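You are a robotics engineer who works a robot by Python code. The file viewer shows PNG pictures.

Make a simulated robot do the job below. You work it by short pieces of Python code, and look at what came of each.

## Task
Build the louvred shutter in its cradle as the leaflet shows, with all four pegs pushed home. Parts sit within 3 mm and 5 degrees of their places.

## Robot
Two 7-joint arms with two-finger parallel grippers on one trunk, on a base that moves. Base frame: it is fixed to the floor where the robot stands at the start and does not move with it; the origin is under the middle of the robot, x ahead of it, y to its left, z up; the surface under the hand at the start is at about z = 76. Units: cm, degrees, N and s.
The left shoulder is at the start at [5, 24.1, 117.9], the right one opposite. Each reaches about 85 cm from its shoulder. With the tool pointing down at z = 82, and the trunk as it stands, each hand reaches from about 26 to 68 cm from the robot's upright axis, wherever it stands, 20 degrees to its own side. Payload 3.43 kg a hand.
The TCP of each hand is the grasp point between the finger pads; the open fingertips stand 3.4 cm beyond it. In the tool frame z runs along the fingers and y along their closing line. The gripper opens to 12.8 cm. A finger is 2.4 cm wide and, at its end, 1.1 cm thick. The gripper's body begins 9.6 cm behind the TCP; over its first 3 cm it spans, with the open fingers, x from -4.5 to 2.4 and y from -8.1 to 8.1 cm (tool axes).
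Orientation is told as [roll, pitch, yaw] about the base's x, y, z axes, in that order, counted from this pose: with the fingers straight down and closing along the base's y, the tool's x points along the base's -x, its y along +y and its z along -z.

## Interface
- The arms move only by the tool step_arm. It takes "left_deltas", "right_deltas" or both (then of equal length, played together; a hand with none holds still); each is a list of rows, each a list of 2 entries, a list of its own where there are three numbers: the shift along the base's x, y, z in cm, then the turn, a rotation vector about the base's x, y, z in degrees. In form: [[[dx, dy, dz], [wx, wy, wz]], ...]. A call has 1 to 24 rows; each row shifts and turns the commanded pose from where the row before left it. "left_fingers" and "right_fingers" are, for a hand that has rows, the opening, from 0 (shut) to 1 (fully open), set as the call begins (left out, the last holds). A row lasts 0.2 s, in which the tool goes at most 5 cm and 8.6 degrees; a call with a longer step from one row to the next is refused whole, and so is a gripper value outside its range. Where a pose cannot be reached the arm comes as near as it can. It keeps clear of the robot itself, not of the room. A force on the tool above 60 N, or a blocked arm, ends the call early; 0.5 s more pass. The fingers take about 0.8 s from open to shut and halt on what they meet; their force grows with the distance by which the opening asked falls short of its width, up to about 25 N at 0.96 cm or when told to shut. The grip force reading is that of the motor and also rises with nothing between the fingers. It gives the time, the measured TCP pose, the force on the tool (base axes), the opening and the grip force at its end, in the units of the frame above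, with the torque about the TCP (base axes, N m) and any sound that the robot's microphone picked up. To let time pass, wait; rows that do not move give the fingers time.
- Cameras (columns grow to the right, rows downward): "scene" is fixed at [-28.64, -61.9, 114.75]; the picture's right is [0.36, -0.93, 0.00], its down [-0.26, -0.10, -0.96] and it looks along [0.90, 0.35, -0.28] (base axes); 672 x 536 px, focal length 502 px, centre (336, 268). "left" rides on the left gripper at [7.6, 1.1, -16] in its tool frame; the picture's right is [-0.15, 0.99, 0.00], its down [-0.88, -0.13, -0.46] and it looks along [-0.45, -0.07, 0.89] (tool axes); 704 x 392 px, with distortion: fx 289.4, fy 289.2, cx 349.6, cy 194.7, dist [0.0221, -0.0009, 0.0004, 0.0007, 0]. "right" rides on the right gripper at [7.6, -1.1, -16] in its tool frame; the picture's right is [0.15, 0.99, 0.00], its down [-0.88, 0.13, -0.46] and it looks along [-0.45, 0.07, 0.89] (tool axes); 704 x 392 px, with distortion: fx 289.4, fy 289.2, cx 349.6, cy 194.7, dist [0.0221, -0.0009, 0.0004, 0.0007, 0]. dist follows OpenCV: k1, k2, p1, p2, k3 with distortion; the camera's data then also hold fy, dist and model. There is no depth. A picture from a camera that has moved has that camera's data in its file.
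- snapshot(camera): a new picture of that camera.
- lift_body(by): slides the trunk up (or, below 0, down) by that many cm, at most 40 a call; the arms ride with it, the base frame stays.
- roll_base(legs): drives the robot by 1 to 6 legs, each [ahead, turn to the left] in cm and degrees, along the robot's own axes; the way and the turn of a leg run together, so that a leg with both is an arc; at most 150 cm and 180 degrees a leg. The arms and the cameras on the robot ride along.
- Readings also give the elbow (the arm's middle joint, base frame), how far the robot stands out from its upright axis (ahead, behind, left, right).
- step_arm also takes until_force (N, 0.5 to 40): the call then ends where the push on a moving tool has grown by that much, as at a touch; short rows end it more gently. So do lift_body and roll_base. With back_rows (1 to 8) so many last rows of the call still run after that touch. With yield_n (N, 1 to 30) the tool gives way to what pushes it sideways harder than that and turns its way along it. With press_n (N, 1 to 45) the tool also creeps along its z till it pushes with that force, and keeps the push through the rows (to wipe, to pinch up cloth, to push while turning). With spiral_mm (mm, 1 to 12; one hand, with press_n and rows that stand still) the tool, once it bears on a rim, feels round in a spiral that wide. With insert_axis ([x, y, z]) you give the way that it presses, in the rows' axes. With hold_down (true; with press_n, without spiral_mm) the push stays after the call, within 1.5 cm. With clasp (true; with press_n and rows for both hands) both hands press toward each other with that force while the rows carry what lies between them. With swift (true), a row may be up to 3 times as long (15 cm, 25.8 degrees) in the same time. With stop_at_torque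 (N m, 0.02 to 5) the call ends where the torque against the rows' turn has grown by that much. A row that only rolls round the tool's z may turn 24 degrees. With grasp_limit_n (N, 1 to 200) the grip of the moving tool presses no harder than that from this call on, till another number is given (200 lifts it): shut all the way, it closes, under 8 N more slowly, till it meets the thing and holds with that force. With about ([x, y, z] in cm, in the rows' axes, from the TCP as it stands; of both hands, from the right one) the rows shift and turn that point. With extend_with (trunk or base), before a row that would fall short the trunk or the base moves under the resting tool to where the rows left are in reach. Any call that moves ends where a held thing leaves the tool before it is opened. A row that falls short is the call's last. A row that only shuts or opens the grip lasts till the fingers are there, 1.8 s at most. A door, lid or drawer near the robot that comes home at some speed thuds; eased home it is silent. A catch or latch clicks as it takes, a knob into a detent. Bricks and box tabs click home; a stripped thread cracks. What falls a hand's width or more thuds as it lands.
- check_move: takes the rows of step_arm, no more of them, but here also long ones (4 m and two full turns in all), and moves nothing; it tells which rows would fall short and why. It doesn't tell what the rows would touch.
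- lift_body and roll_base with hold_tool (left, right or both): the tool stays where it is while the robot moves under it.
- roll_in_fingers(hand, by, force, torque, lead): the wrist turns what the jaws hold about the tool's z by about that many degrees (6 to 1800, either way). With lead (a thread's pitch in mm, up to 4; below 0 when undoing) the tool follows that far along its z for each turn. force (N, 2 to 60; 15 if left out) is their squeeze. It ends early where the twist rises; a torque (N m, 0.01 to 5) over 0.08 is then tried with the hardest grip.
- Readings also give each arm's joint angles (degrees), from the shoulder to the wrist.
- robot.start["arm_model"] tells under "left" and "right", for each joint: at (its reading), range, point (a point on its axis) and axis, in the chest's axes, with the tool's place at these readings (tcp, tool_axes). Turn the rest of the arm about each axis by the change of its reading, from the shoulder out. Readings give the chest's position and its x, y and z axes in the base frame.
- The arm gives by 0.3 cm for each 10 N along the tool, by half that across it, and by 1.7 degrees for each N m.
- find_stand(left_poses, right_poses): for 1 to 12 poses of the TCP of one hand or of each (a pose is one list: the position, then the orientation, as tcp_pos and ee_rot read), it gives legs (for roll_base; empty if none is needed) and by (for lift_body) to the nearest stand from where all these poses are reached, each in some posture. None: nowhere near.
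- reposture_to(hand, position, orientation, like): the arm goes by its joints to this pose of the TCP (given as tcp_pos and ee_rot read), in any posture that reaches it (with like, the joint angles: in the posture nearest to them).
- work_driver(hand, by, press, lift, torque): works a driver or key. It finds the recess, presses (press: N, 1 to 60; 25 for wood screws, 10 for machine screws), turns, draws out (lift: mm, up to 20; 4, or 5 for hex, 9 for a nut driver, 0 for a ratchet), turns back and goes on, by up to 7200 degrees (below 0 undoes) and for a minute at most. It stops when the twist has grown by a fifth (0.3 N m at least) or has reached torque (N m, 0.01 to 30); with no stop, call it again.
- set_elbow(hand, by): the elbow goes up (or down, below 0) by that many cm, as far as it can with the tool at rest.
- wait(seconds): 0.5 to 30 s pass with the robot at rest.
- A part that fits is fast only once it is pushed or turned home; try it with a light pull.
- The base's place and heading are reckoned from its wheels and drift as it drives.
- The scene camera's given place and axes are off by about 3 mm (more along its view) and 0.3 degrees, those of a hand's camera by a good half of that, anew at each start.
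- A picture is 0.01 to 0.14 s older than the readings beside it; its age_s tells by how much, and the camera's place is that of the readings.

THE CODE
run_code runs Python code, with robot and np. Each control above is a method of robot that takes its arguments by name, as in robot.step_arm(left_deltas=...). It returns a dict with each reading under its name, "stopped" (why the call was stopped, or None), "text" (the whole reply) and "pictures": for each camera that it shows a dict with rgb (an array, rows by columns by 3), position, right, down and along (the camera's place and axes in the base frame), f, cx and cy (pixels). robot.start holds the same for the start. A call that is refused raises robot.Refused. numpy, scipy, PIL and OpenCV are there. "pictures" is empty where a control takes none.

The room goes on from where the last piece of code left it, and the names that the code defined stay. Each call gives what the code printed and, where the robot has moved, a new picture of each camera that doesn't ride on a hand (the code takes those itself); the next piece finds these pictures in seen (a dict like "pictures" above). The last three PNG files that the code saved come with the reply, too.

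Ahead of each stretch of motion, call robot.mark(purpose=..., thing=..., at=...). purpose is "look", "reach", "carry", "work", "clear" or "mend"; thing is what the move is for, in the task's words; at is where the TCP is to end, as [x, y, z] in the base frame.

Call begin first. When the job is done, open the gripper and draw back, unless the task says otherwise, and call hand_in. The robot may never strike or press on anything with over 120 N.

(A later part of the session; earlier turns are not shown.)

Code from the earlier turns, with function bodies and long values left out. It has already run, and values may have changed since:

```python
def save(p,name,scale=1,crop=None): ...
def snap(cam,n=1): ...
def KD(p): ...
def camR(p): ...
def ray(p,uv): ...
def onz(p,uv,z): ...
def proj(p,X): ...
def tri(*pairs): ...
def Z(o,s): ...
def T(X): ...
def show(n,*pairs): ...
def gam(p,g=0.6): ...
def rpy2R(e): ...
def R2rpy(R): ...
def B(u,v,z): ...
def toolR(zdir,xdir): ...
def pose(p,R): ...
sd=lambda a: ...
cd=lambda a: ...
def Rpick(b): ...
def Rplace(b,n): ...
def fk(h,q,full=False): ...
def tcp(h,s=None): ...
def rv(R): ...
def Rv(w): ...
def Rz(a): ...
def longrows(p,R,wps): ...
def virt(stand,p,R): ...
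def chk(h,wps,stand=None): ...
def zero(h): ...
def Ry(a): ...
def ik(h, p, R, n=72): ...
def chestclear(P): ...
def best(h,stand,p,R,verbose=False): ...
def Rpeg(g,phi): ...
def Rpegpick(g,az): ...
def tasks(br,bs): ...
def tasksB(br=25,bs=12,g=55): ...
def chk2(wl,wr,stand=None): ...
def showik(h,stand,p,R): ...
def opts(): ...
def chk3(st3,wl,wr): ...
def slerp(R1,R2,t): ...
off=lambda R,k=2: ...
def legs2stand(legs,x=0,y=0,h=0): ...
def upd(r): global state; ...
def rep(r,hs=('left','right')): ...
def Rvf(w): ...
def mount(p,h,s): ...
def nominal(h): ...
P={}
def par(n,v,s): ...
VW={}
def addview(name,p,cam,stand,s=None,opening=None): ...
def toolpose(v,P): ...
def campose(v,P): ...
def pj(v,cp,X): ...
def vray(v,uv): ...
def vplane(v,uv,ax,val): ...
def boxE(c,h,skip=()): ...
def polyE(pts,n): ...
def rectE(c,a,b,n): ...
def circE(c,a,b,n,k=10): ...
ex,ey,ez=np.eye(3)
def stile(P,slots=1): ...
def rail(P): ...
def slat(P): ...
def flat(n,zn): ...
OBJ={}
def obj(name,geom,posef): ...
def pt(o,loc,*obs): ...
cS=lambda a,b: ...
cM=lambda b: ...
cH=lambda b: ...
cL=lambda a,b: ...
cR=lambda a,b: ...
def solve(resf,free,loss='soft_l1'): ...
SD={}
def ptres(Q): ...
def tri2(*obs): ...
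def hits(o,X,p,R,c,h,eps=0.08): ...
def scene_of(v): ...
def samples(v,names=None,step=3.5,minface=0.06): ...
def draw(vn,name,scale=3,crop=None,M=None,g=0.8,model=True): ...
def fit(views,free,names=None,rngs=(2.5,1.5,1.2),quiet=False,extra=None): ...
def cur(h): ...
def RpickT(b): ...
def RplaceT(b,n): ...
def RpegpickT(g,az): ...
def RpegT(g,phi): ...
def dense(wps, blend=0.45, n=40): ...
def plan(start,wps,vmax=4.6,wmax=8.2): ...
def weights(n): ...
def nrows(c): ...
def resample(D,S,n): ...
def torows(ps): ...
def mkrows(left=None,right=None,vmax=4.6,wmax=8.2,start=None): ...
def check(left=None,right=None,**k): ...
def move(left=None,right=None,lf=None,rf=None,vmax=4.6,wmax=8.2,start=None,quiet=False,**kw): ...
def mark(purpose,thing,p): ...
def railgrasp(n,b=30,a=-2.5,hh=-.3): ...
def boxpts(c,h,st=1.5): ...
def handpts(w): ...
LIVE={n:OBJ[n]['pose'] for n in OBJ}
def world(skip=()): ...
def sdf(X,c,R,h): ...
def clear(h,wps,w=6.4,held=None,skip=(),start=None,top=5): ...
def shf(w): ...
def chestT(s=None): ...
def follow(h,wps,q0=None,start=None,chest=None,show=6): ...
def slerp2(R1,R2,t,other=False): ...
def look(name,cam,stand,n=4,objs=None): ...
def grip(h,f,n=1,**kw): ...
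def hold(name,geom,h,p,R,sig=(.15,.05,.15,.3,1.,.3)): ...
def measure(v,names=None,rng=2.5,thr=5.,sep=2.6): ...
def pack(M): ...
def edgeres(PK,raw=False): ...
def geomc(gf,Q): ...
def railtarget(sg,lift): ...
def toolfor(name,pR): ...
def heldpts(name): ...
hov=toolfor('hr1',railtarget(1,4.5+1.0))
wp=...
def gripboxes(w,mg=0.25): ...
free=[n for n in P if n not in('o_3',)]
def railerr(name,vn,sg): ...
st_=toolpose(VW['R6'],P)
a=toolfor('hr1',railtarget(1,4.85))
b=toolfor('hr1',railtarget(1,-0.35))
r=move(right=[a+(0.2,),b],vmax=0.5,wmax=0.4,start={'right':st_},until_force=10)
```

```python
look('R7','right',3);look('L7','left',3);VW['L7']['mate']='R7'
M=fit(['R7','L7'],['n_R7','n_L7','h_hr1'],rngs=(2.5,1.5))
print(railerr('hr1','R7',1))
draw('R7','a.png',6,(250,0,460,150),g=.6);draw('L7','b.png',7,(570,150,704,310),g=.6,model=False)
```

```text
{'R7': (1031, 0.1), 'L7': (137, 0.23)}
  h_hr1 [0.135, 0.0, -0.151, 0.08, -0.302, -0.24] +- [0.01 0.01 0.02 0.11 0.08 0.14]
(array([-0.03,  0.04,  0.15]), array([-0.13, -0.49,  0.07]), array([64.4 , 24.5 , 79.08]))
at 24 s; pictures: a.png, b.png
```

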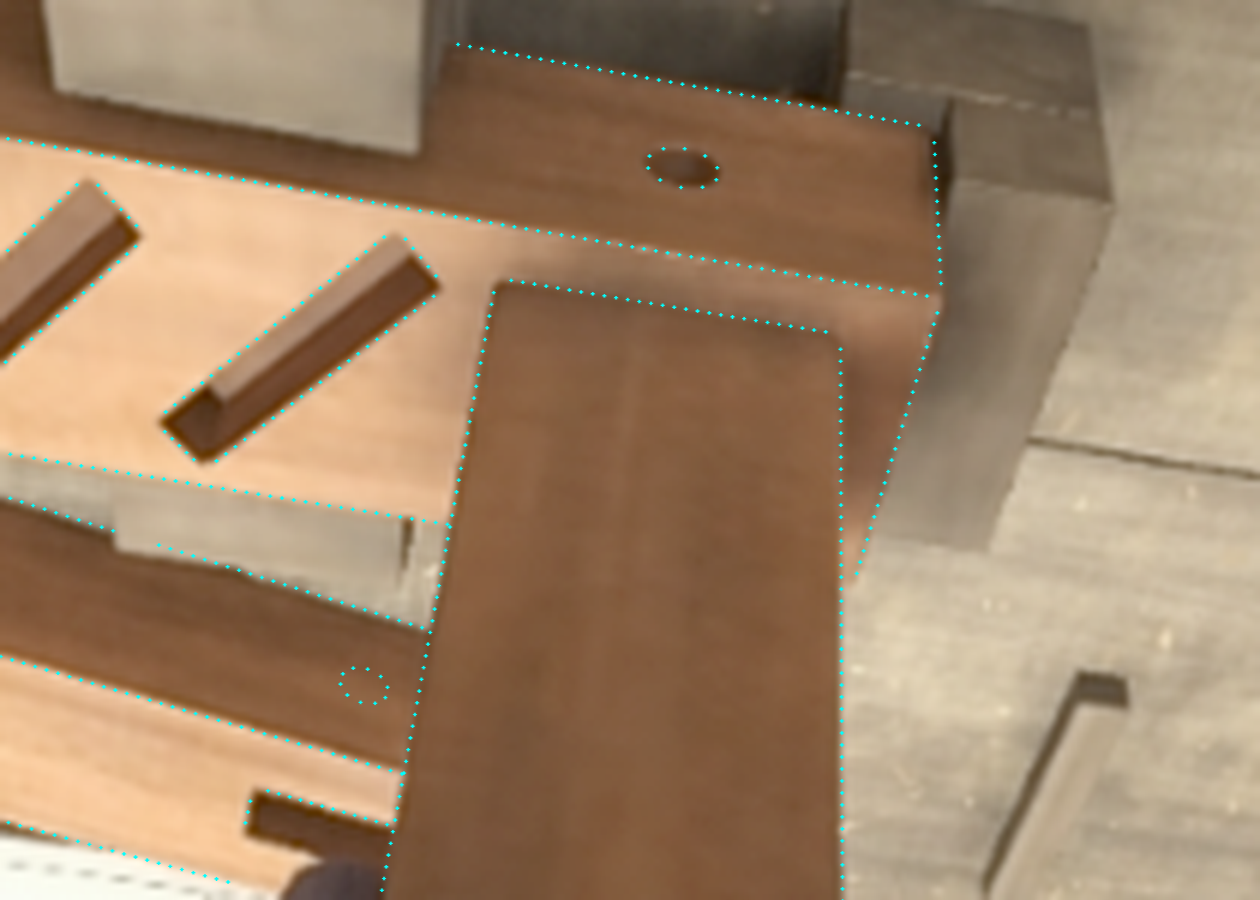

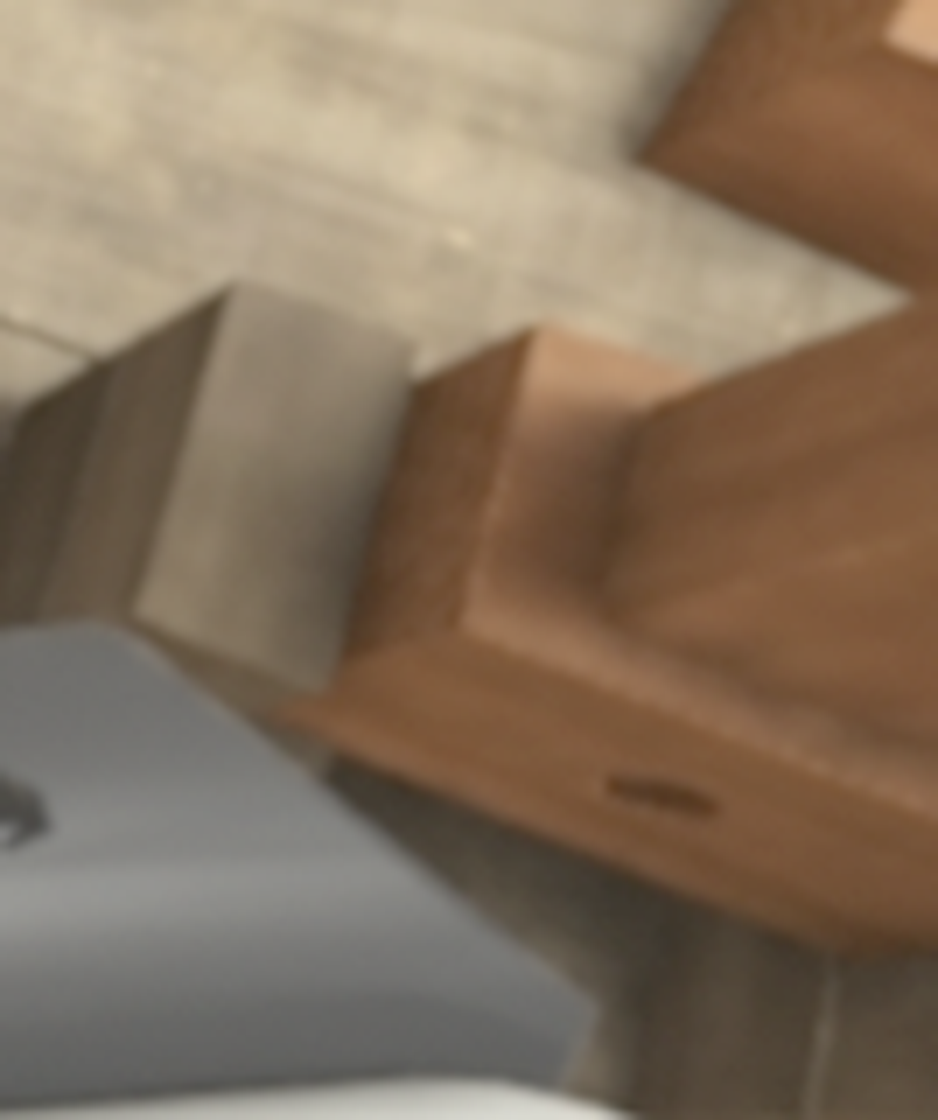

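```python
def fixobj(name,geom,p,R,sig):
    par('f_'+name,np.zeros(6),sig)
    def posef(Q,v=None): d=Q['f_'+name];return p+d[:3],Rvf(d[3:])@R
    OBJ[name]=dict(geom=geom,pose=posef);LIVE[name]=posef
fixobj('railL',rail,*railtarget(1,0.1),[.15,.15,.05,1.5,1.5,1.5]);del LIVE['hr1']
p0,R0_=cur('right')
def rail2grasp(b=30,a=-2.5):
    p,R=OBJ['ra2']['pose'](P);Rt=Rvf([0,0,-4.])@R@RpickT(b);return p+R@np.array([-.7,a,-.3])-3.4*Rt[:,2],Rt
g,Rg=rail2grasp();pre=(g-2*Rg[:,2]+3.5*ez-.3*ex,Rg)
wp1=[(p0+[-5,0,3.5],R0_,.25),(p0+[-3,-14,5],slerp(R0_,Rg,.1)),(np.array([80,-12,98.]),slerp(R0_,Rg,.6)),(np.array([93,-31,92.]),Rg)]
print(check(right=wp1));print(clear('right',wp1,7.6,top=6));q=follow('right',wp1,show=7)
for dz in (0,3,6,9):
    print(dz,check(right=wp1+[(x[0]+[0,0,dz],x[1]) for x in (pre,(g,Rg))])[1][:150])
print(clear('right',[pre,(g,Rg)],7.6,start=wp1[-1]))
```

```text
(19, 'every row is in reach')
[(0.34, ('fing', 'railL.0'), 0.18), (1.63, ('fing', 'railL.1'), 0.18), (3.81, ('body', 'railL.1'), 0.0), (6.8, ('body', 'wall'), 1.0), (7.18, ('body', 'railL.0'), 0.0), (7.24, ('fing', 'wall'), 1.0)]
    (array([ 100.,  -12., -103.,   71., -102.,   96.,  -57.]), 11, array([ 66.,  -1., 122.]))
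    (array([ 111.,   -7., -102.,   89.,  -89.,   95.,  -42.]), 16, array([ 67.,  -4., 128.]))
    (array([ 113.,   33., -101.,  127.,  -92.,   85.,  -24.]), 30, array([ 78., -22., 128.]))
    (array([ 111.,   71., -104.,  137.,  -94.,   72.,  -34.]), 43, array([ 77., -41., 122.]))
    (array([ 102.,  101., -102.,  128.,  -81.,   61.,  -58.]), 45, array([ 67., -53., 117.]))
    (array([ 102.,  112., -112.,  101.,  -49.,   59.,  -88.]), 35, array([ 62., -56., 115.]))
    (array([ 110.,  110., -127.,   76.,  -28.,   68., -100.]), 20, array([ 63., -55., 114.]))
0 every row is in reach
3 every row is in reach
6 every row is in reach
9 every row is in reach
[(0.25, ('fing', 'ra2.0'), 0.92), (1.14, ('body', 'wall'), 1.0), (1.2, ('fing', 'ra2.1'), 1.0), (1.59, ('fing', 'wall'), 1.0), (1.63, ('fing', 'table'), 1.0)]
at 24 s; pictures: scene
```

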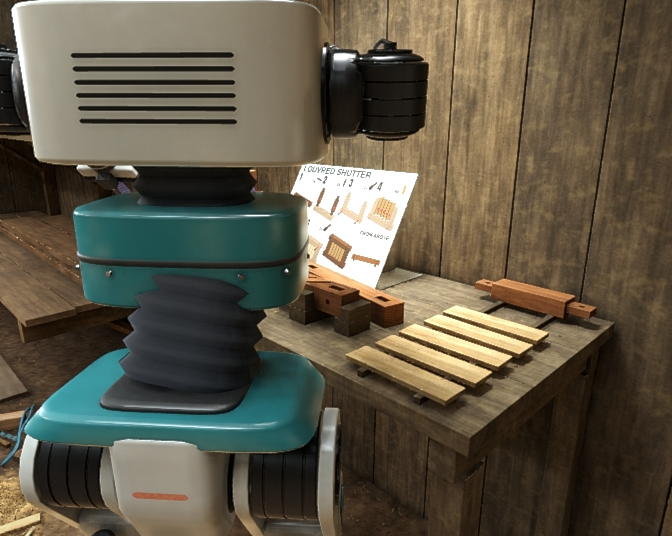

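```python
wp1=[(p0+[-6,0,4],R0_,.25),(p0+[-3,-11,5],slerp(R0_,Rg,.05)),(np.array([80,-6,100.]),slerp(R0_,Rg,.5)),(np.array([94,-29,92.]),Rg),pre]
print(check(right=wp1+[(g,Rg)]));print(clear('right',wp1+[(g,Rg)],8.2,top=6));q=follow('right',wp1,show=7)
ok=check(right=wp1+[(g,Rg)])[1].startswith('every') and clear('right',wp1,8.2)[0][0]>.4
if ok:
    mark('clear','rail',wp1[0][0]);r=grip('right',8.2/12.8)
    mark('reach','rail',g);r=move(right=wp1)
    look('R8','right',3);look('L8','left',3)
    M=fit(['R8','L8'],['n_R8','n_L8','f_railL'],rngs=(2.5,1.5))
    draw('R8','a.png',2.5);draw('L8','b.png',6,(550,120,704,310),g=.6)
```

```text
(22, 'every row is in reach')
[(0.55, ('fing', 'ra2.0'), 0.97), (0.75, ('fing', 'railL.0'), 0.15), (1.14, ('body', 'wall'), 1.0), (1.29, ('fing', 'wall'), 1.0), (1.47, ('fing', 'ra2.1'), 1.0), (1.63, ('fing', 'table'), 1.0)]
    (array([ 100.,  -12., -103.,   71., -102.,   96.,  -57.]), 11, array([ 66.,  -1., 122.]))
    (array([ 113.,   -4., -103.,   94.,  -88.,   95.,  -41.]), 19, array([ 68.,  -5., 130.]))
    (array([ 112.,   38., -102.,  125.,  -93.,   83.,  -30.]), 32, array([ 79., -24., 127.]))
    (array([ 115.,   72., -109.,  129.,  -91.,   69.,  -41.]), 38, array([ 76., -42., 122.]))
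    (array([ 74., 100., -79., 117., -68.,  53., -69.]), 47, array([ 67., -53., 119.]))
    (array([  82.,  105., -104.,   89.,  -27.,   55., -101.]), 42, array([ 65., -54., 118.]))
    (array([  62.,   82., -120.,   43.,   18.,   77., -127.]), 27, array([ 73., -47., 114.]))
t 25.6 stopped None base [21.91, -23.72, 17.4] chest [21.54, -23.61, 117.79]
  right uvz [63.45 24.49 97.08] rot [-0.1, -30.2, -24.2] F [0.85 0.06 0.3 ] M [ 0.05 -0.01  0.06] open 8.18 gf 0.0 q [98.9, -11.4, -101.2, 71.5, -102.6, 97.3, -56.9]
   {"right joints allow a turn about the tool's z of": [230.0, -110.0]}
right rows 21 err [-0.36 -0.07 -0.31] [0.32 0.22 0.23]
t 30.3 stopped None base [21.91, -23.72, 17.4] chest [21.59, -23.47, 117.39]
  right uvz [ 97.85 -33.2   84.51] rot [-0.5, 60.3, -119.3] F [-0.6   0.83  0.4 ] M [-0.02 -0.02 -0.01] open 8.18 gf 0.0 q [73.0, 80.9, -135.8, 43.6, 23.5, 78.7, -129.8]
   {"right joints allow a turn about the tool's z of": [300.0, -40.0]}
{'R8': (693, 0.1), 'L8': (141, 0.13)}
  f_railL [-0.043, 0.09, -0.002, -0.333, 0.231, -1.02] +- [0.08 0.07 0.05 0.65 0.72 0.37]
at 30 s; pictures: scene, a.png, b.png
```

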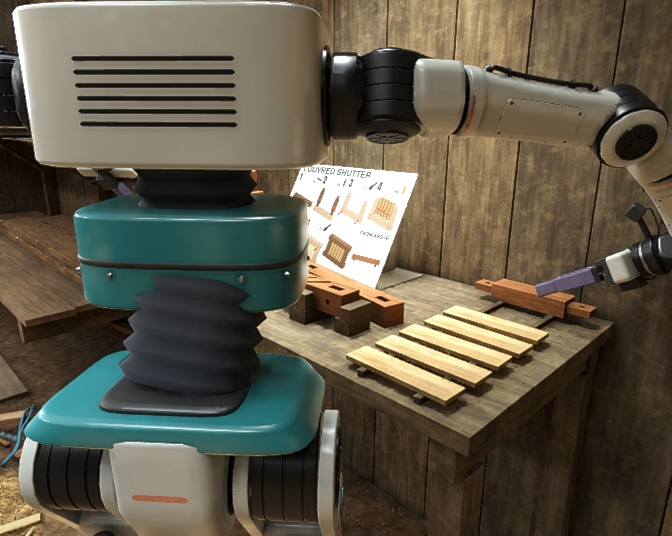

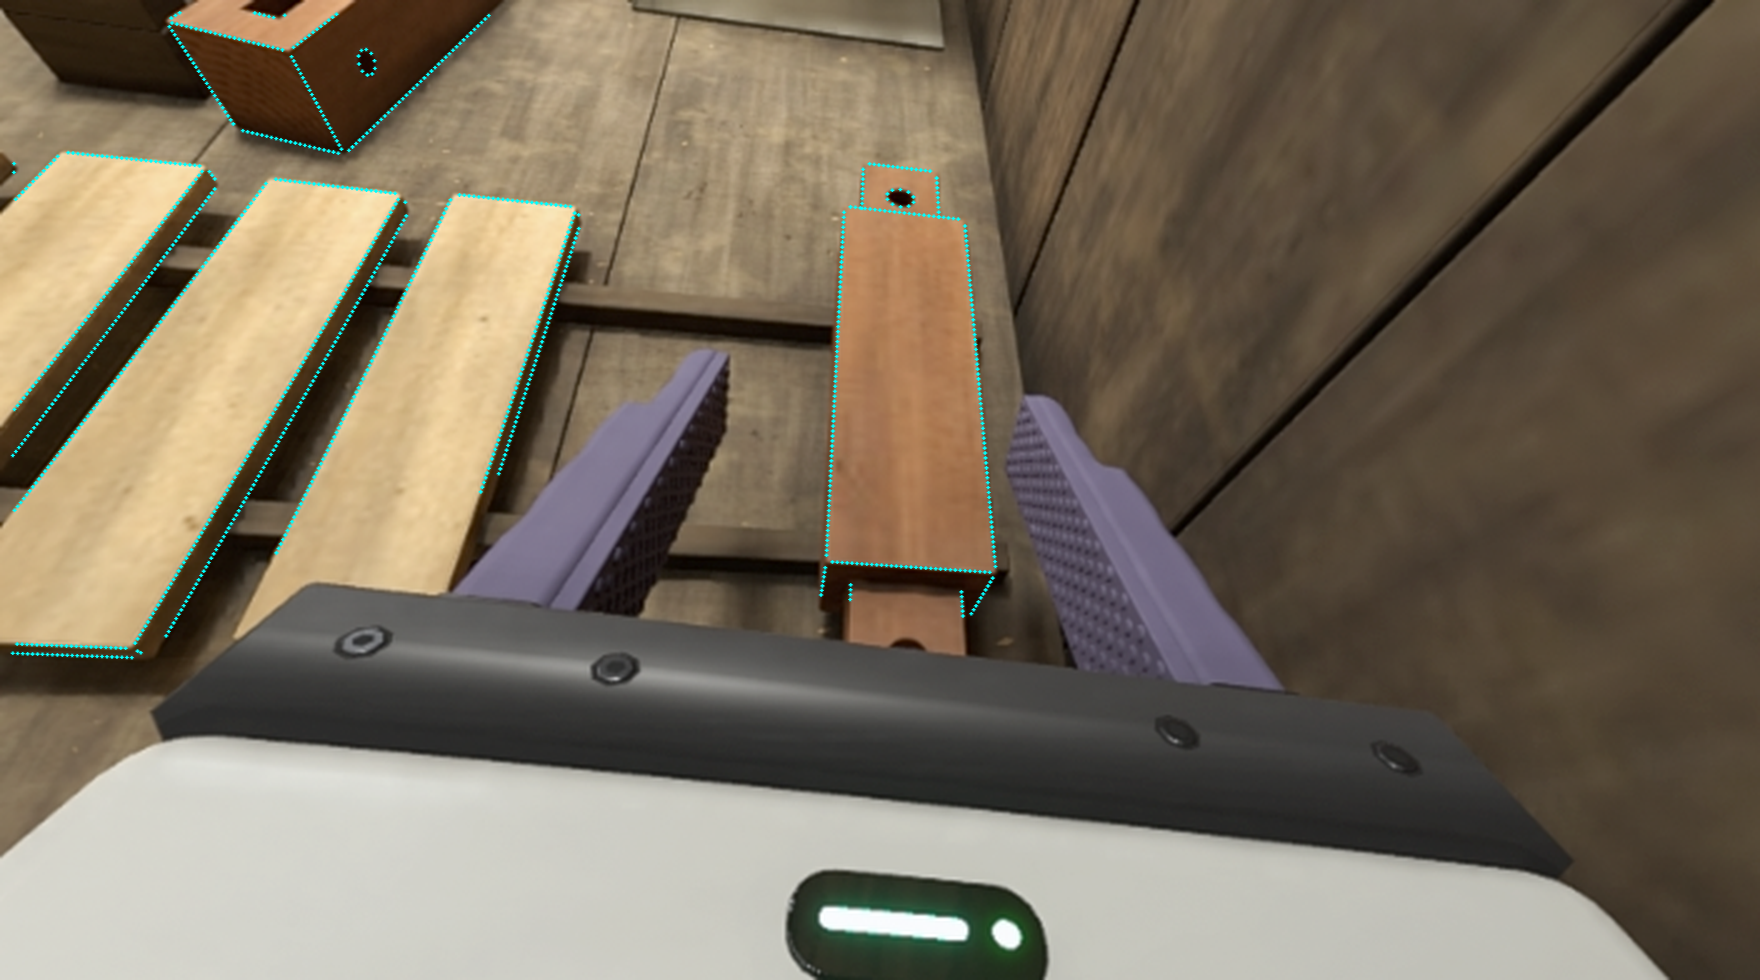

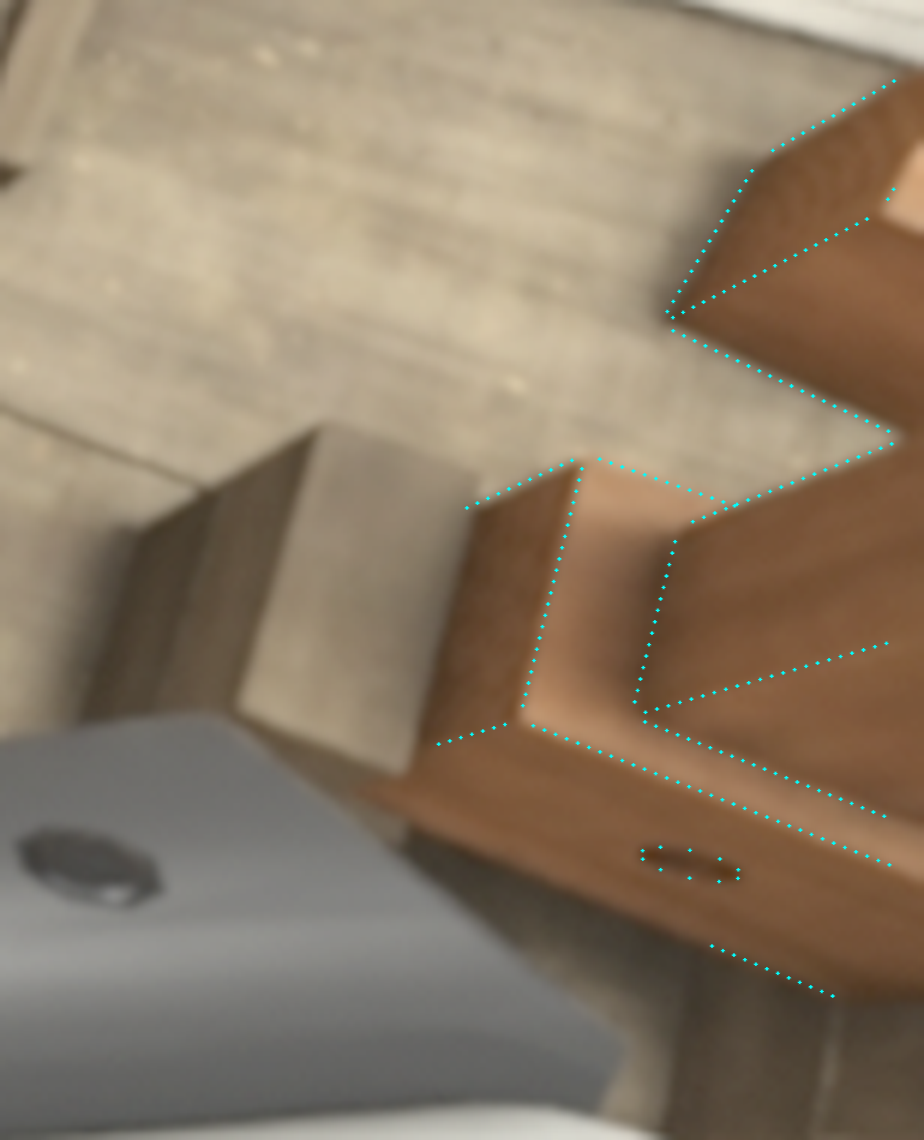

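```python
mark('reach','rail',g)
r=move(right=[(g+[0,0,1.5],Rg),(g,Rg)],vmax=2.,start={'right':toolpose(VW['R8'],P)},until_force=8)
if not r['stopped']:
    r=grip('right',0)
    a_,Ra_=OBJ['hr1']['rel'](P)
    tp,tR=cur('right');p,R=OBJ['ra2']['pose'](P);yaw=np.degrees(np.arctan2(-tR[0,2],tR[1,2]));R=Rvf([0,0,yaw]);p=p-tR[:,1]*((p-tp)@tR[:,1])
    hold('hr2',rail,'right',p,R,sig=(.15,.06,.15,.4,.6,.4));del LIVE['ra2']
    look('R9','right',3)
    M=fit(['R9'],['n_R9','h_hr2'],rngs=(3,2,1.3));print(OBJ['hr2']['rel'](P))
    draw('R9','a.png',3.5,(150,0,600,300))
```

```text
right rows 4 err [-0.06 -0.04  0.1 ] [ 0.09 -0.11 -0.07]
t 32.6 stopped None base [21.91, -23.72, 17.4] chest [21.59, -23.65, 117.69]
  right uvz [ 98.59 -31.45  80.42] rot [0.2, 60.1, -119.0] F [-0.19 -0.31 -0.2 ] M [ 0.01  0.03 -0.01] open 8.18 gf 0.2 q [55.8, 72.9, -125.9, 34.7, 31.0, 79.7, -132.1]
   {"right joints allow a turn about the tool's z of": [300.0, -40.0]}
t 33.8 stopped None base [21.91, -23.72, 17.4] chest [21.59, -23.65, 117.69]
  right uvz [ 98.59 -31.51  80.45] rot [0.2, 60.1, -119.0] F [-0.58  0.07 -0.1 ] M [0.   0.01 0.03] open 4.96 gf 25.1 q [55.8, 73.0, -125.9, 34.8, 30.9, 79.6, -132.1]
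   {"right joints allow a turn about the tool's z of": [300.0, -40.0]}
{'R9': (561, 0.11)}
  h_hr2 [-0.057, 0.046, -0.025, 0.091, 0.049, 0.029] +- [0.01 0.   0.03 0.12 0.08 0.18]
(array([1.4 , 0.05, 5.59]), array([[-0.  ,  0.5 ,  0.87],
       [ 1.  , -0.  ,  0.  ],
       [ 0.  ,  0.87, -0.5 ]]))
at 34 s; pictures: scene, a.png
```

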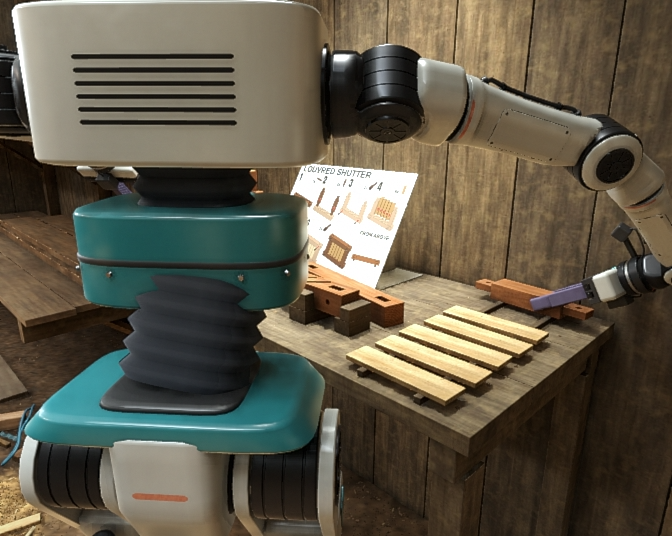

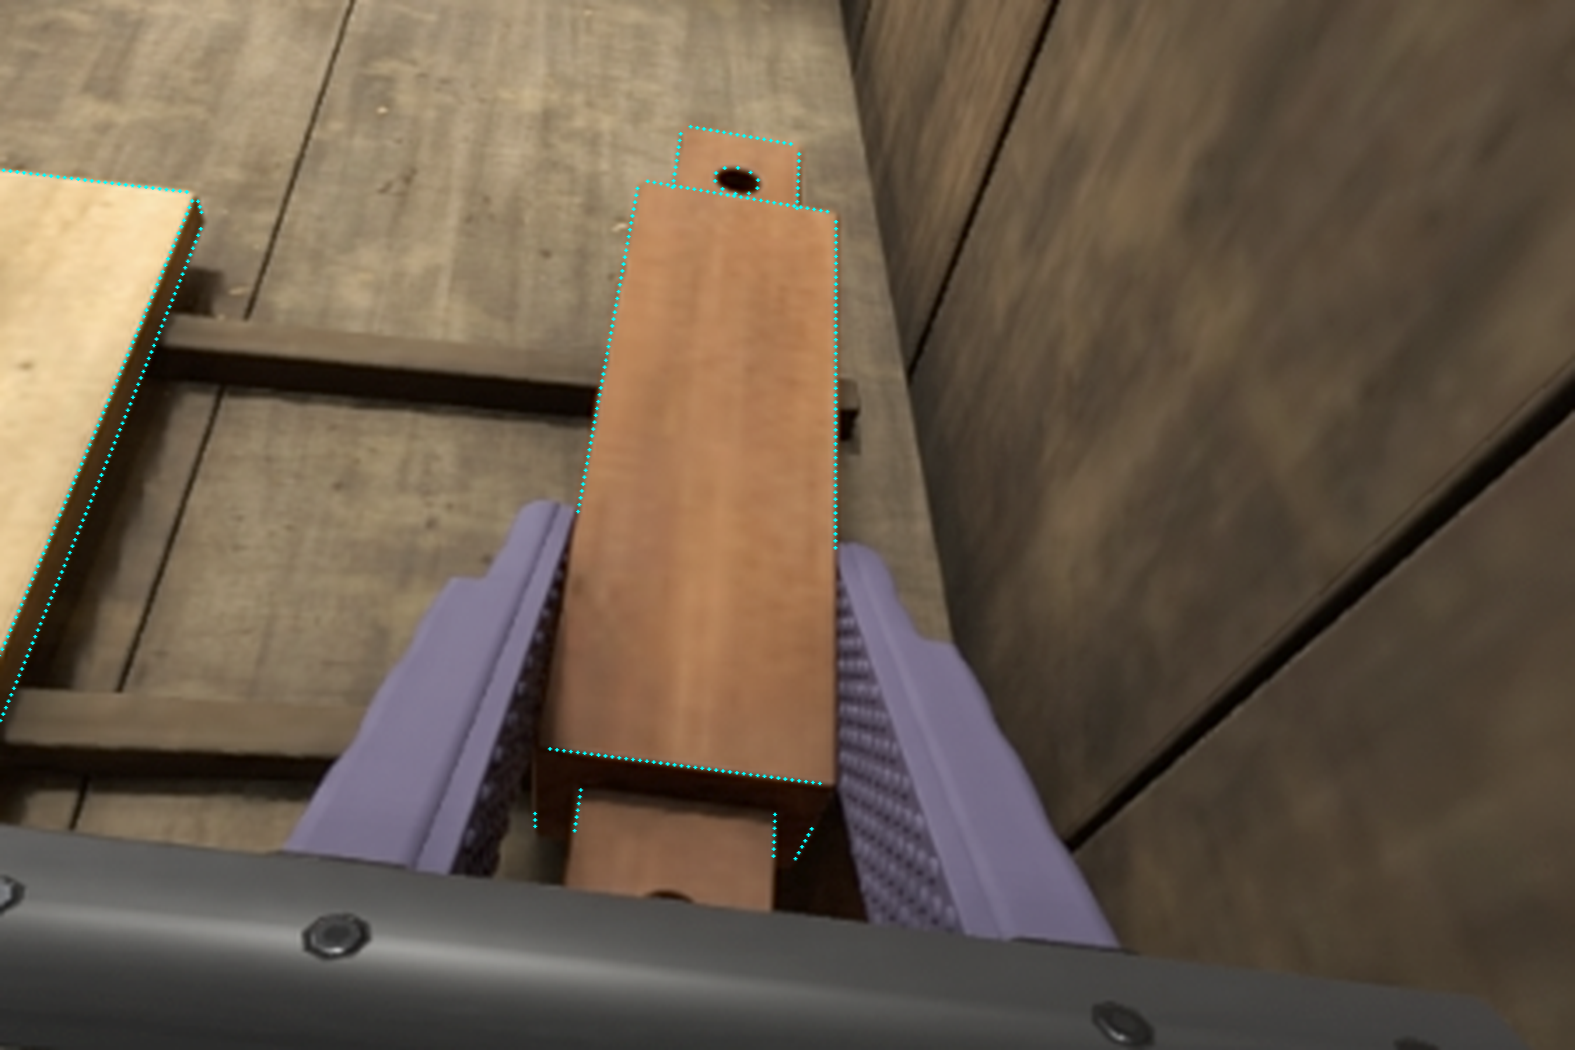

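```python
hov=toolfor('hr2',railtarget(-1,4.5+1.0));print(hov[0])
p0,R0_=cur('right')
for mid in [[(np.array([88,-22,99.]),.5),(np.array([75,-6,104.]),.95)],[(np.array([87,-18,97.]),.45),(np.array([75,-2,103.]),.9)]]:
    wp=[(p0+[-2,0,8],R0_)]+[(a,slerp(R0_,hov[1],t)) for a,t in mid]+[(hov[0]+[0,0,2.5],hov[1]),hov]
    print(check(right=wp+[(hov[0]-[0,0,5.7],hov[1])]));print(clear('right',wp,5,heldpts('hr2'),('hr2',),top=7));q=follow('right',wp+[(hov[0]-[0,0,5.7],hov[1])],show=8)
```

```text
[ 62.98  -2.96 102.45]
(21, 'every row is in reach')
[(0.96, ('held', 'st1.0'), 1.0), (1.19, ('held', 'table'), 0.0), (1.23, ('body', 'wall'), 0.0), (1.76, ('fing', 'table'), 0.0), (2.95, ('fing', 'wall'), 0.0), (3.49, ('held', 'wall'), 0.0), (3.56, ('held', 'cr2'), 1.0)]
    (array([  54.,   73., -123.,   35.,   29.,   79., -132.]), 24, array([ 75., -44., 111.]))
    (array([  83.,   97., -115.,   69.,  -14.,   64., -115.]), 32, array([ 68., -52., 117.]))
    (array([  84.,  105.,  -96.,   92.,  -48.,   62., -100.]), 42, array([ 65., -54., 118.]))
    (array([ 90., 104., -88., 111., -73.,  70., -87.]), 43, array([ 65., -54., 118.]))
    (array([101.,  94., -89., 127., -90.,  83., -75.]), 32, array([ 70., -51., 118.]))
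    (array([ 131.,   67., -117.,  137.,  -93.,   88.,  -59.]), 27, array([ 76., -41., 126.]))
    (array([ 132.,   31., -109.,  139.,  -81.,   90.,  -38.]), 25, array([ 74., -24., 136.]))
    (array([ 124.,   16., -117.,  141.,  -92.,   83.,  -21.]), 30, array([ 73., -15., 134.]))
(21, 'every row is in reach')
[(0.96, ('held', 'st1.0'), 1.0), (1.19, ('held', 'table'), 0.0), (1.23, ('body', 'wall'), 0.0), (1.76, ('fing', 'table'), 0.0), (2.95, ('fing', 'wall'), 0.0), (2.95, ('held', 'st2.0'), 0.68), (3.49, ('held', 'wall'), 0.0)]
    (array([  54.,   73., -123.,   35.,   29.,   79., -132.]), 24, array([ 75., -44., 111.]))
    (array([  85.,   98., -116.,   71.,  -15.,   63., -114.]), 31, array([ 68., -52., 117.]))
    (array([  93.,  105., -104.,   97.,  -53.,   59.,  -94.]), 42, array([ 65., -54., 117.]))
    (array([ 82., 100., -83., 116., -76.,  64., -78.]), 47, array([ 67., -52., 118.]))
    (array([101.,  89., -93., 126., -90.,  77., -66.]), 38, array([ 72., -49., 118.]))
    (array([109.,  64., -97., 132., -96.,  91., -54.]), 24, array([ 78., -37., 122.]))
    (array([ 122.,   33., -101.,  137.,  -85.,   97.,  -36.]), 18, array([ 77., -23., 132.]))
    (array([ 116.,   20., -111.,  141.,  -94.,   92.,  -21.]), 23, array([ 75., -16., 130.]))
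at 34 s; pictures: scene
```

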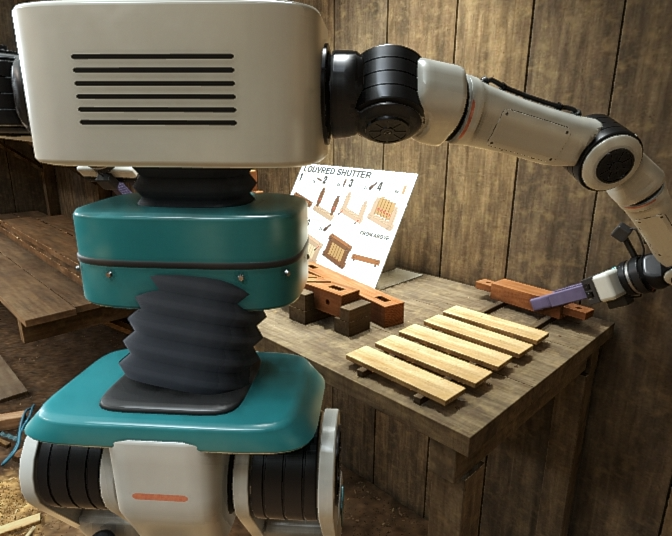

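```python
NS=np.array([sd(45),cd(45),0]);
def slattarget(k,lift):
    p,R=OBJ['st1']['pose'](P);an=P['st_slot'][3];n=np.array([sd(an),cd(an),0])
    return p+R@np.array([0,k*P['st_slot'][0],P['rl_dim'][1]/2+.1+lift]),R@np.c_[np.cross(-ez,-n),-ez,-n]
def slatgrasp(n,b,ov,hh=0.):
    p,R=OBJ[n]['pose'](P);Rt=R@RpickT(b);return p+R@np.array([0,-P['sl_dim'][1]/2+ov,hh])-3.4*Rt[:,2],Rt
def moved(tool,frm,to):
    Rd=to[1]@frm[1].T;return to[0]+Rd@(tool[0]-frm[0]),Rd@tool[1]
def vcheck(sh,left=None,right=None):
    kw={};n=max(len(w) for w in(left,right) if w)
    for h,w in(('left',left),('right',right)):
        if w: w=list(w)+[w[-1]]*(n-len(w));kw[h+'_deltas']=torows([cur(h)]+[(x[0]+sh,x[1]) for x in w])
    t=robot.check_move(**kw)['text'];return 'ok' if t.startswith('every') else t[:160]
for back in (8,10,12):
    sh=np.array([back*cd(41.7),back*sd(41.7),0]);print('back',back)
    base=[(p0+[-2,0,8]-sh,R0_),(np.array([82,-22,102.]),slerp(R0_,hov[1],.6)),hov,(hov[0]-[0,0,5.7],hov[1]),(hov[0]+[-6,0,-1],hov[1]),(hov[0]+[-3,-12,0],hov[1])]
    print(' rail',vcheck(sh,right=base))
    for n,k,b in(('sl4',2,25),('sl1',-1,25),('sl0',-2,5),('sl4',2,5)):
        gs=slatgrasp(n,b,2.);ts=moved(gs,OBJ[n]['pose'](P),slattarget(k,0));
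        w=base+[(np.array([75,-25,100.]),slerp(ts[1],gs[1],.5)),(gs[0]+[0,-3,5],gs[1]),gs,(gs[0]+[0,0,8],gs[1]),(np.array([76,-20,101.]),slerp(gs[1],ts[1],.55)),(np.array([72,ts[0][1]-5,107.]),ts[1]),(ts[0]+[0,0,3],ts[1]),ts]
        print(' ',n,b,ts[0],vcheck(sh,right=w))
```

```text
back 8
 rail right hand would fall short: row 6 (row 6: joint 4 at its end (1 is at the shoulder); short by 4.1 cm and 0.0 degrees; the last pose is in reach with the trunk 
  sl4 25 [ 63.44  18.15 102.29] right hand would fall short: row 6, 7, 8, 9 (row 6: joint 4 at its end (1 is at the shoulder); short by 4.1 cm and 0.0 degrees; another posture of the arm reach
  sl1 25 [ 63.5    5.57 102.29] right hand would fall short: row 6, 7, 8, 9, 10, 11 (row 6: joint 4 at its end (1 is at the shoulder); short by 4.1 cm and 0.0 degrees; another posture of the a
  sl0 5 [ 64.32   2.18 102.6 ] right hand would fall short: row 6, 7, 8, 9, 10, 11 (row 6: joint 4 at its end (1 is at the shoulder); short by 4.1 cm and 0.0 degrees; another posture of the a
  sl4 5 [ 64.24  18.96 102.6 ] right hand would fall short: row 6, 7, 8, 9 (row 6: joint 4 at its end (1 is at the shoulder); short by 4.1 cm and 0.0 degrees; another posture of the arm reach
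back 10
 rail right hand would fall short: row 6 (row 6: joint 4 at its end (1 is at the shoulder); short by 2.1 cm and 0.0 degrees; the last pose is in reach with the trunk 
  sl4 25 [ 63.44  18.15 102.29] right hand would fall short: row 6, 7 (row 6: joint 4 at its end (1 is at the shoulder); short by 2.1 cm and 0.0 degrees; another posture of the arm reaches the
  sl1 25 [ 63.5    5.57 102.29] right hand would fall short: row 6, 7, 8 (row 6: joint 4 at its end (1 is at the shoulder); short by 2.1 cm and 0.0 degrees; another posture of the arm reaches 
  sl0 5 [ 64.32   2.18 102.6 ] right hand would fall short: row 6, 7, 8, 9, 10 (row 6: joint 4 at its end (1 is at the shoulder); short by 2.1 cm and 0.0 degrees; another posture of the arm r
  sl4 5 [ 64.24  18.96 102.6 ] right hand would fall short: row 6, 7, 9 (row 6: joint 4 at its end (1 is at the shoulder); short by 2.1 cm and 0.0 degrees; another posture of the arm reaches 
back 12
 rail ok
  sl4 25 [ 63.44  18.15 102.29] right hand would fall short: row 7 (row 7: joint 4 at its end (1 is at the shoulder); short by 18.0 cm and 56.0 degrees; another posture of the arm reaches the 
  sl1 25 [ 63.5    5.57 102.29] right hand would fall short: row 7 (row 7: joint 4 at its end (1 is at the shoulder); short by 18.0 cm and 56.0 degrees; another posture of the arm reaches the 
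  sl0 5 [ 64.32   2.18 102.6 ] right hand would fall short: row 7, 8, 9, 10 (row 7: joint 4 at its end (1 is at the shoulder); short by 17.6 cm and 70.0 degrees; another posture of the arm re
  sl4 5 [ 64.24  18.96 102.6 ] right hand would fall short: row 8, 9 (row 8: the arm is stretched; short by 0.7 cm and 2.0 degrees; another posture of the arm reaches the last pose; with exte
at 34 s; pictures: scene
```

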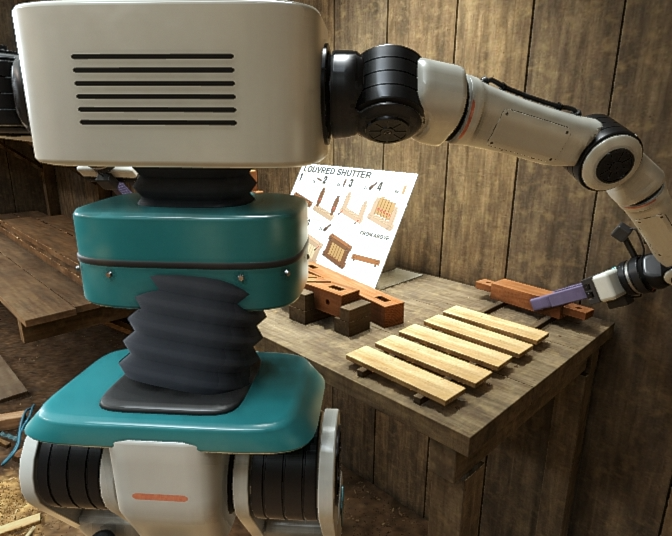

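```python
for back in (9,11):
    sh=np.array([back*cd(41.7),back*sd(41.7),0]);print('back',back)
    base=[(p0+[-2,0,8]-sh,R0_),(np.array([82,-22,102.]),slerp(R0_,hov[1],.6)),hov,(hov[0]-[0,0,5.7],hov[1]),(hov[0]+[0,0,6],hov[1]),(hov[0]+[12,-5,6],hov[1])]
    print(' rail',vcheck(sh,right=base))
    for n,k,b in(('sl4',2,25),('sl1',-1,25),('sl0',-2,5),('sl4',2,5),('sl4',2,15),('sl1',-1,15)):
        gs=slatgrasp(n,b,2.);ts=moved(gs,OBJ[n]['pose'](P),slattarget(k,0));
        w=base+[(np.array([80,-25,100.]),slerp(hov[1],gs[1],.5)),(gs[0]+[0,-3,5],gs[1]),gs,(gs[0]+[0,0,8],gs[1]),(np.array([77,-20,101.]),slerp(gs[1],ts[1],.55)),(np.array([72,ts[0][1]-5,106.]),ts[1]),(ts[0]+[0,0,3],ts[1]),ts]
        print(' ',n,b,ts[0],vcheck(sh,right=w))
```

```text
back 9
 rail ok
  sl4 25 [ 63.44  18.15 102.29] ok
  sl1 25 [ 63.5    5.57 102.29] ok
  sl0 5 [ 64.32   2.18 102.6 ] right hand would fall short: row 8, 9, 10 (row 8: joint 2, 3 at its end (1 is at the shoulder); short by 2.0 cm and 4.0 degrees; another posture of the arm reac
  sl4 5 [ 64.24  18.96 102.6 ] right hand would fall short: row 9 (row 9: joint 6 at its end (1 is at the shoulder); short by 4.9 cm and 0.0 degrees; another posture of the arm reaches the la
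  sl4 15 [ 63.83  18.54 102.5 ] ok
  sl1 15 [ 63.89   5.96 102.5 ] ok
back 11
 rail ok
  sl4 25 [ 63.44  18.15 102.29] ok
  sl1 25 [ 63.5    5.57 102.29] ok
  sl0 5 [ 64.32   2.18 102.6 ] right hand would fall short: row 8, 9, 10 (row 8: joint 2, 3 at its end (1 is at the shoulder); short by 1.7 cm and 3.0 degrees; another posture of the arm reac
  sl4 5 [ 64.24  18.96 102.6 ] right hand would fall short: row 9 (row 9: joint 6 at its end (1 is at the shoulder); short by 5.7 cm and 1.0 degrees; another posture of the arm reaches the la
  sl4 15 [ 63.83  18.54 102.5 ] ok
  sl1 15 [ 63.89   5.96 102.5 ] ok
at 34 s; pictures: scene
```

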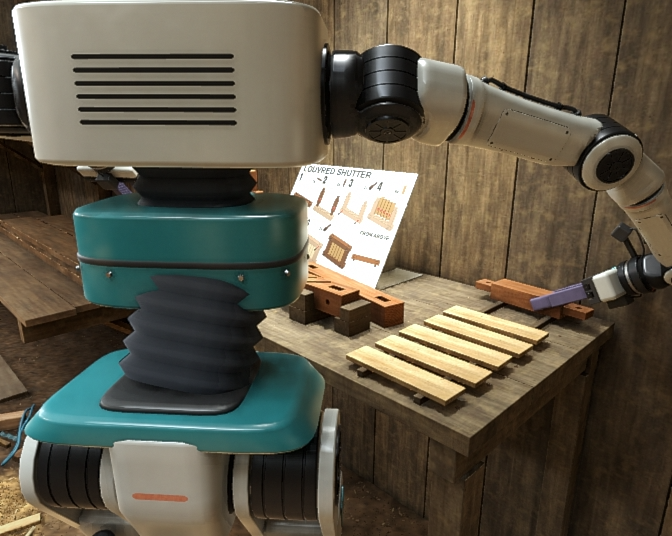

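```python
sh=np.array([10*cd(41.7),10*sd(41.7),0])
wp=[(p0+[-2,0,8],R0_),(np.array([87,-18,98.]),slerp(R0_,hov[1],.45)),(np.array([77,-3,104.]),slerp(R0_,hov[1],.9)),(hov[0]+sh+[0,0,1.],hov[1])]
c=check(right=wp);print(c);cl=clear('right',wp,5,heldpts('hr2'),('hr2',),top=7);print(cl)
print(clear('right',[(hov[0]+[0,0,1.],hov[1])],5,heldpts('hr2'),('hr2',),start=wp[-1]))
if c[1].startswith('every'):
    mark('carry','rail',hov[0]-[0,0,5.5])
    r=move(right=wp)
    r=upd(robot.roll_base(legs=[[-10,0]]));rep(r)
    par('o_4',np.zeros(3),[.6,.6,.5])
    look('R10','right',4);look('L10','left',4);VW['L10']['mate']='R10'
    draw('R10','a.png',2.5);draw('L10','b.png',2.5)
```

```text
(19, 'every row is in reach')
[(1.19, ('held', 'table'), 0.0), (1.23, ('body', 'wall'), 0.0), (1.76, ('fing', 'table'), 0.0), (2.95, ('fing', 'wall'), 0.0), (3.49, ('held', 'wall'), 0.0), (3.87, ('held', 'cr2'), 1.0), (4.17, ('wrist', 'wall'), 0.0)]
[(1.96, ('held', 'st1.0'), 0.58), (3.38, ('held', 'cr2'), 0.33), (4.4, ('held', 'cr0'), 1.0), (4.77, ('held', 'cr4'), 1.0), (4.96, ('held', 'st2.0'), 0.17)]
right rows 19 err [ 0.23  0.15 -0.07] [0.43 0.15 0.21]
t 38.1 stopped None base [21.91, -23.72, 17.4] chest [21.52, -23.64, 117.68]
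  right uvz [ 70.68   3.84 103.38] rot [0.5, -29.8, -24.0] F [ 0.1  -0.94 -2.6 ] M [-0.02  0.01 -0.01] open 4.96 gf 25.2 q [108.8, 29.4, -96.5, 122.3, -97.1, 103.7, -49.1]
   {"right joints allow a turn about the tool's z of": [220.0, -120.0]}
t 39.5 stopped None base [12.09, -26.6, 17.2] chest [12.09, -26.73, 117.79]
  left uvz [42.66 43.59 96.95] rot [-0.3, 50.1, -169.6] F [ 0.31 -0.19  0.4 ] M [ 0.   -0.01  0.01] open 4.44 gf 0.1 q [88.4, 73.1, -98.8, 114.4, -134.4, 43.6, 54.9]
  right uvz [ 63.38  -2.72 103.36] rot [0.1, -30.2, -23.8] F [-0.07  0.41 -2.3 ] M [-0.01  0.02  0.01] open 4.96 gf 24.7 q [108.8, 29.1, -96.5, 122.1, -97.1, 104.0, -49.1]
at 40 s; pictures: scene, a.png, b.png
```

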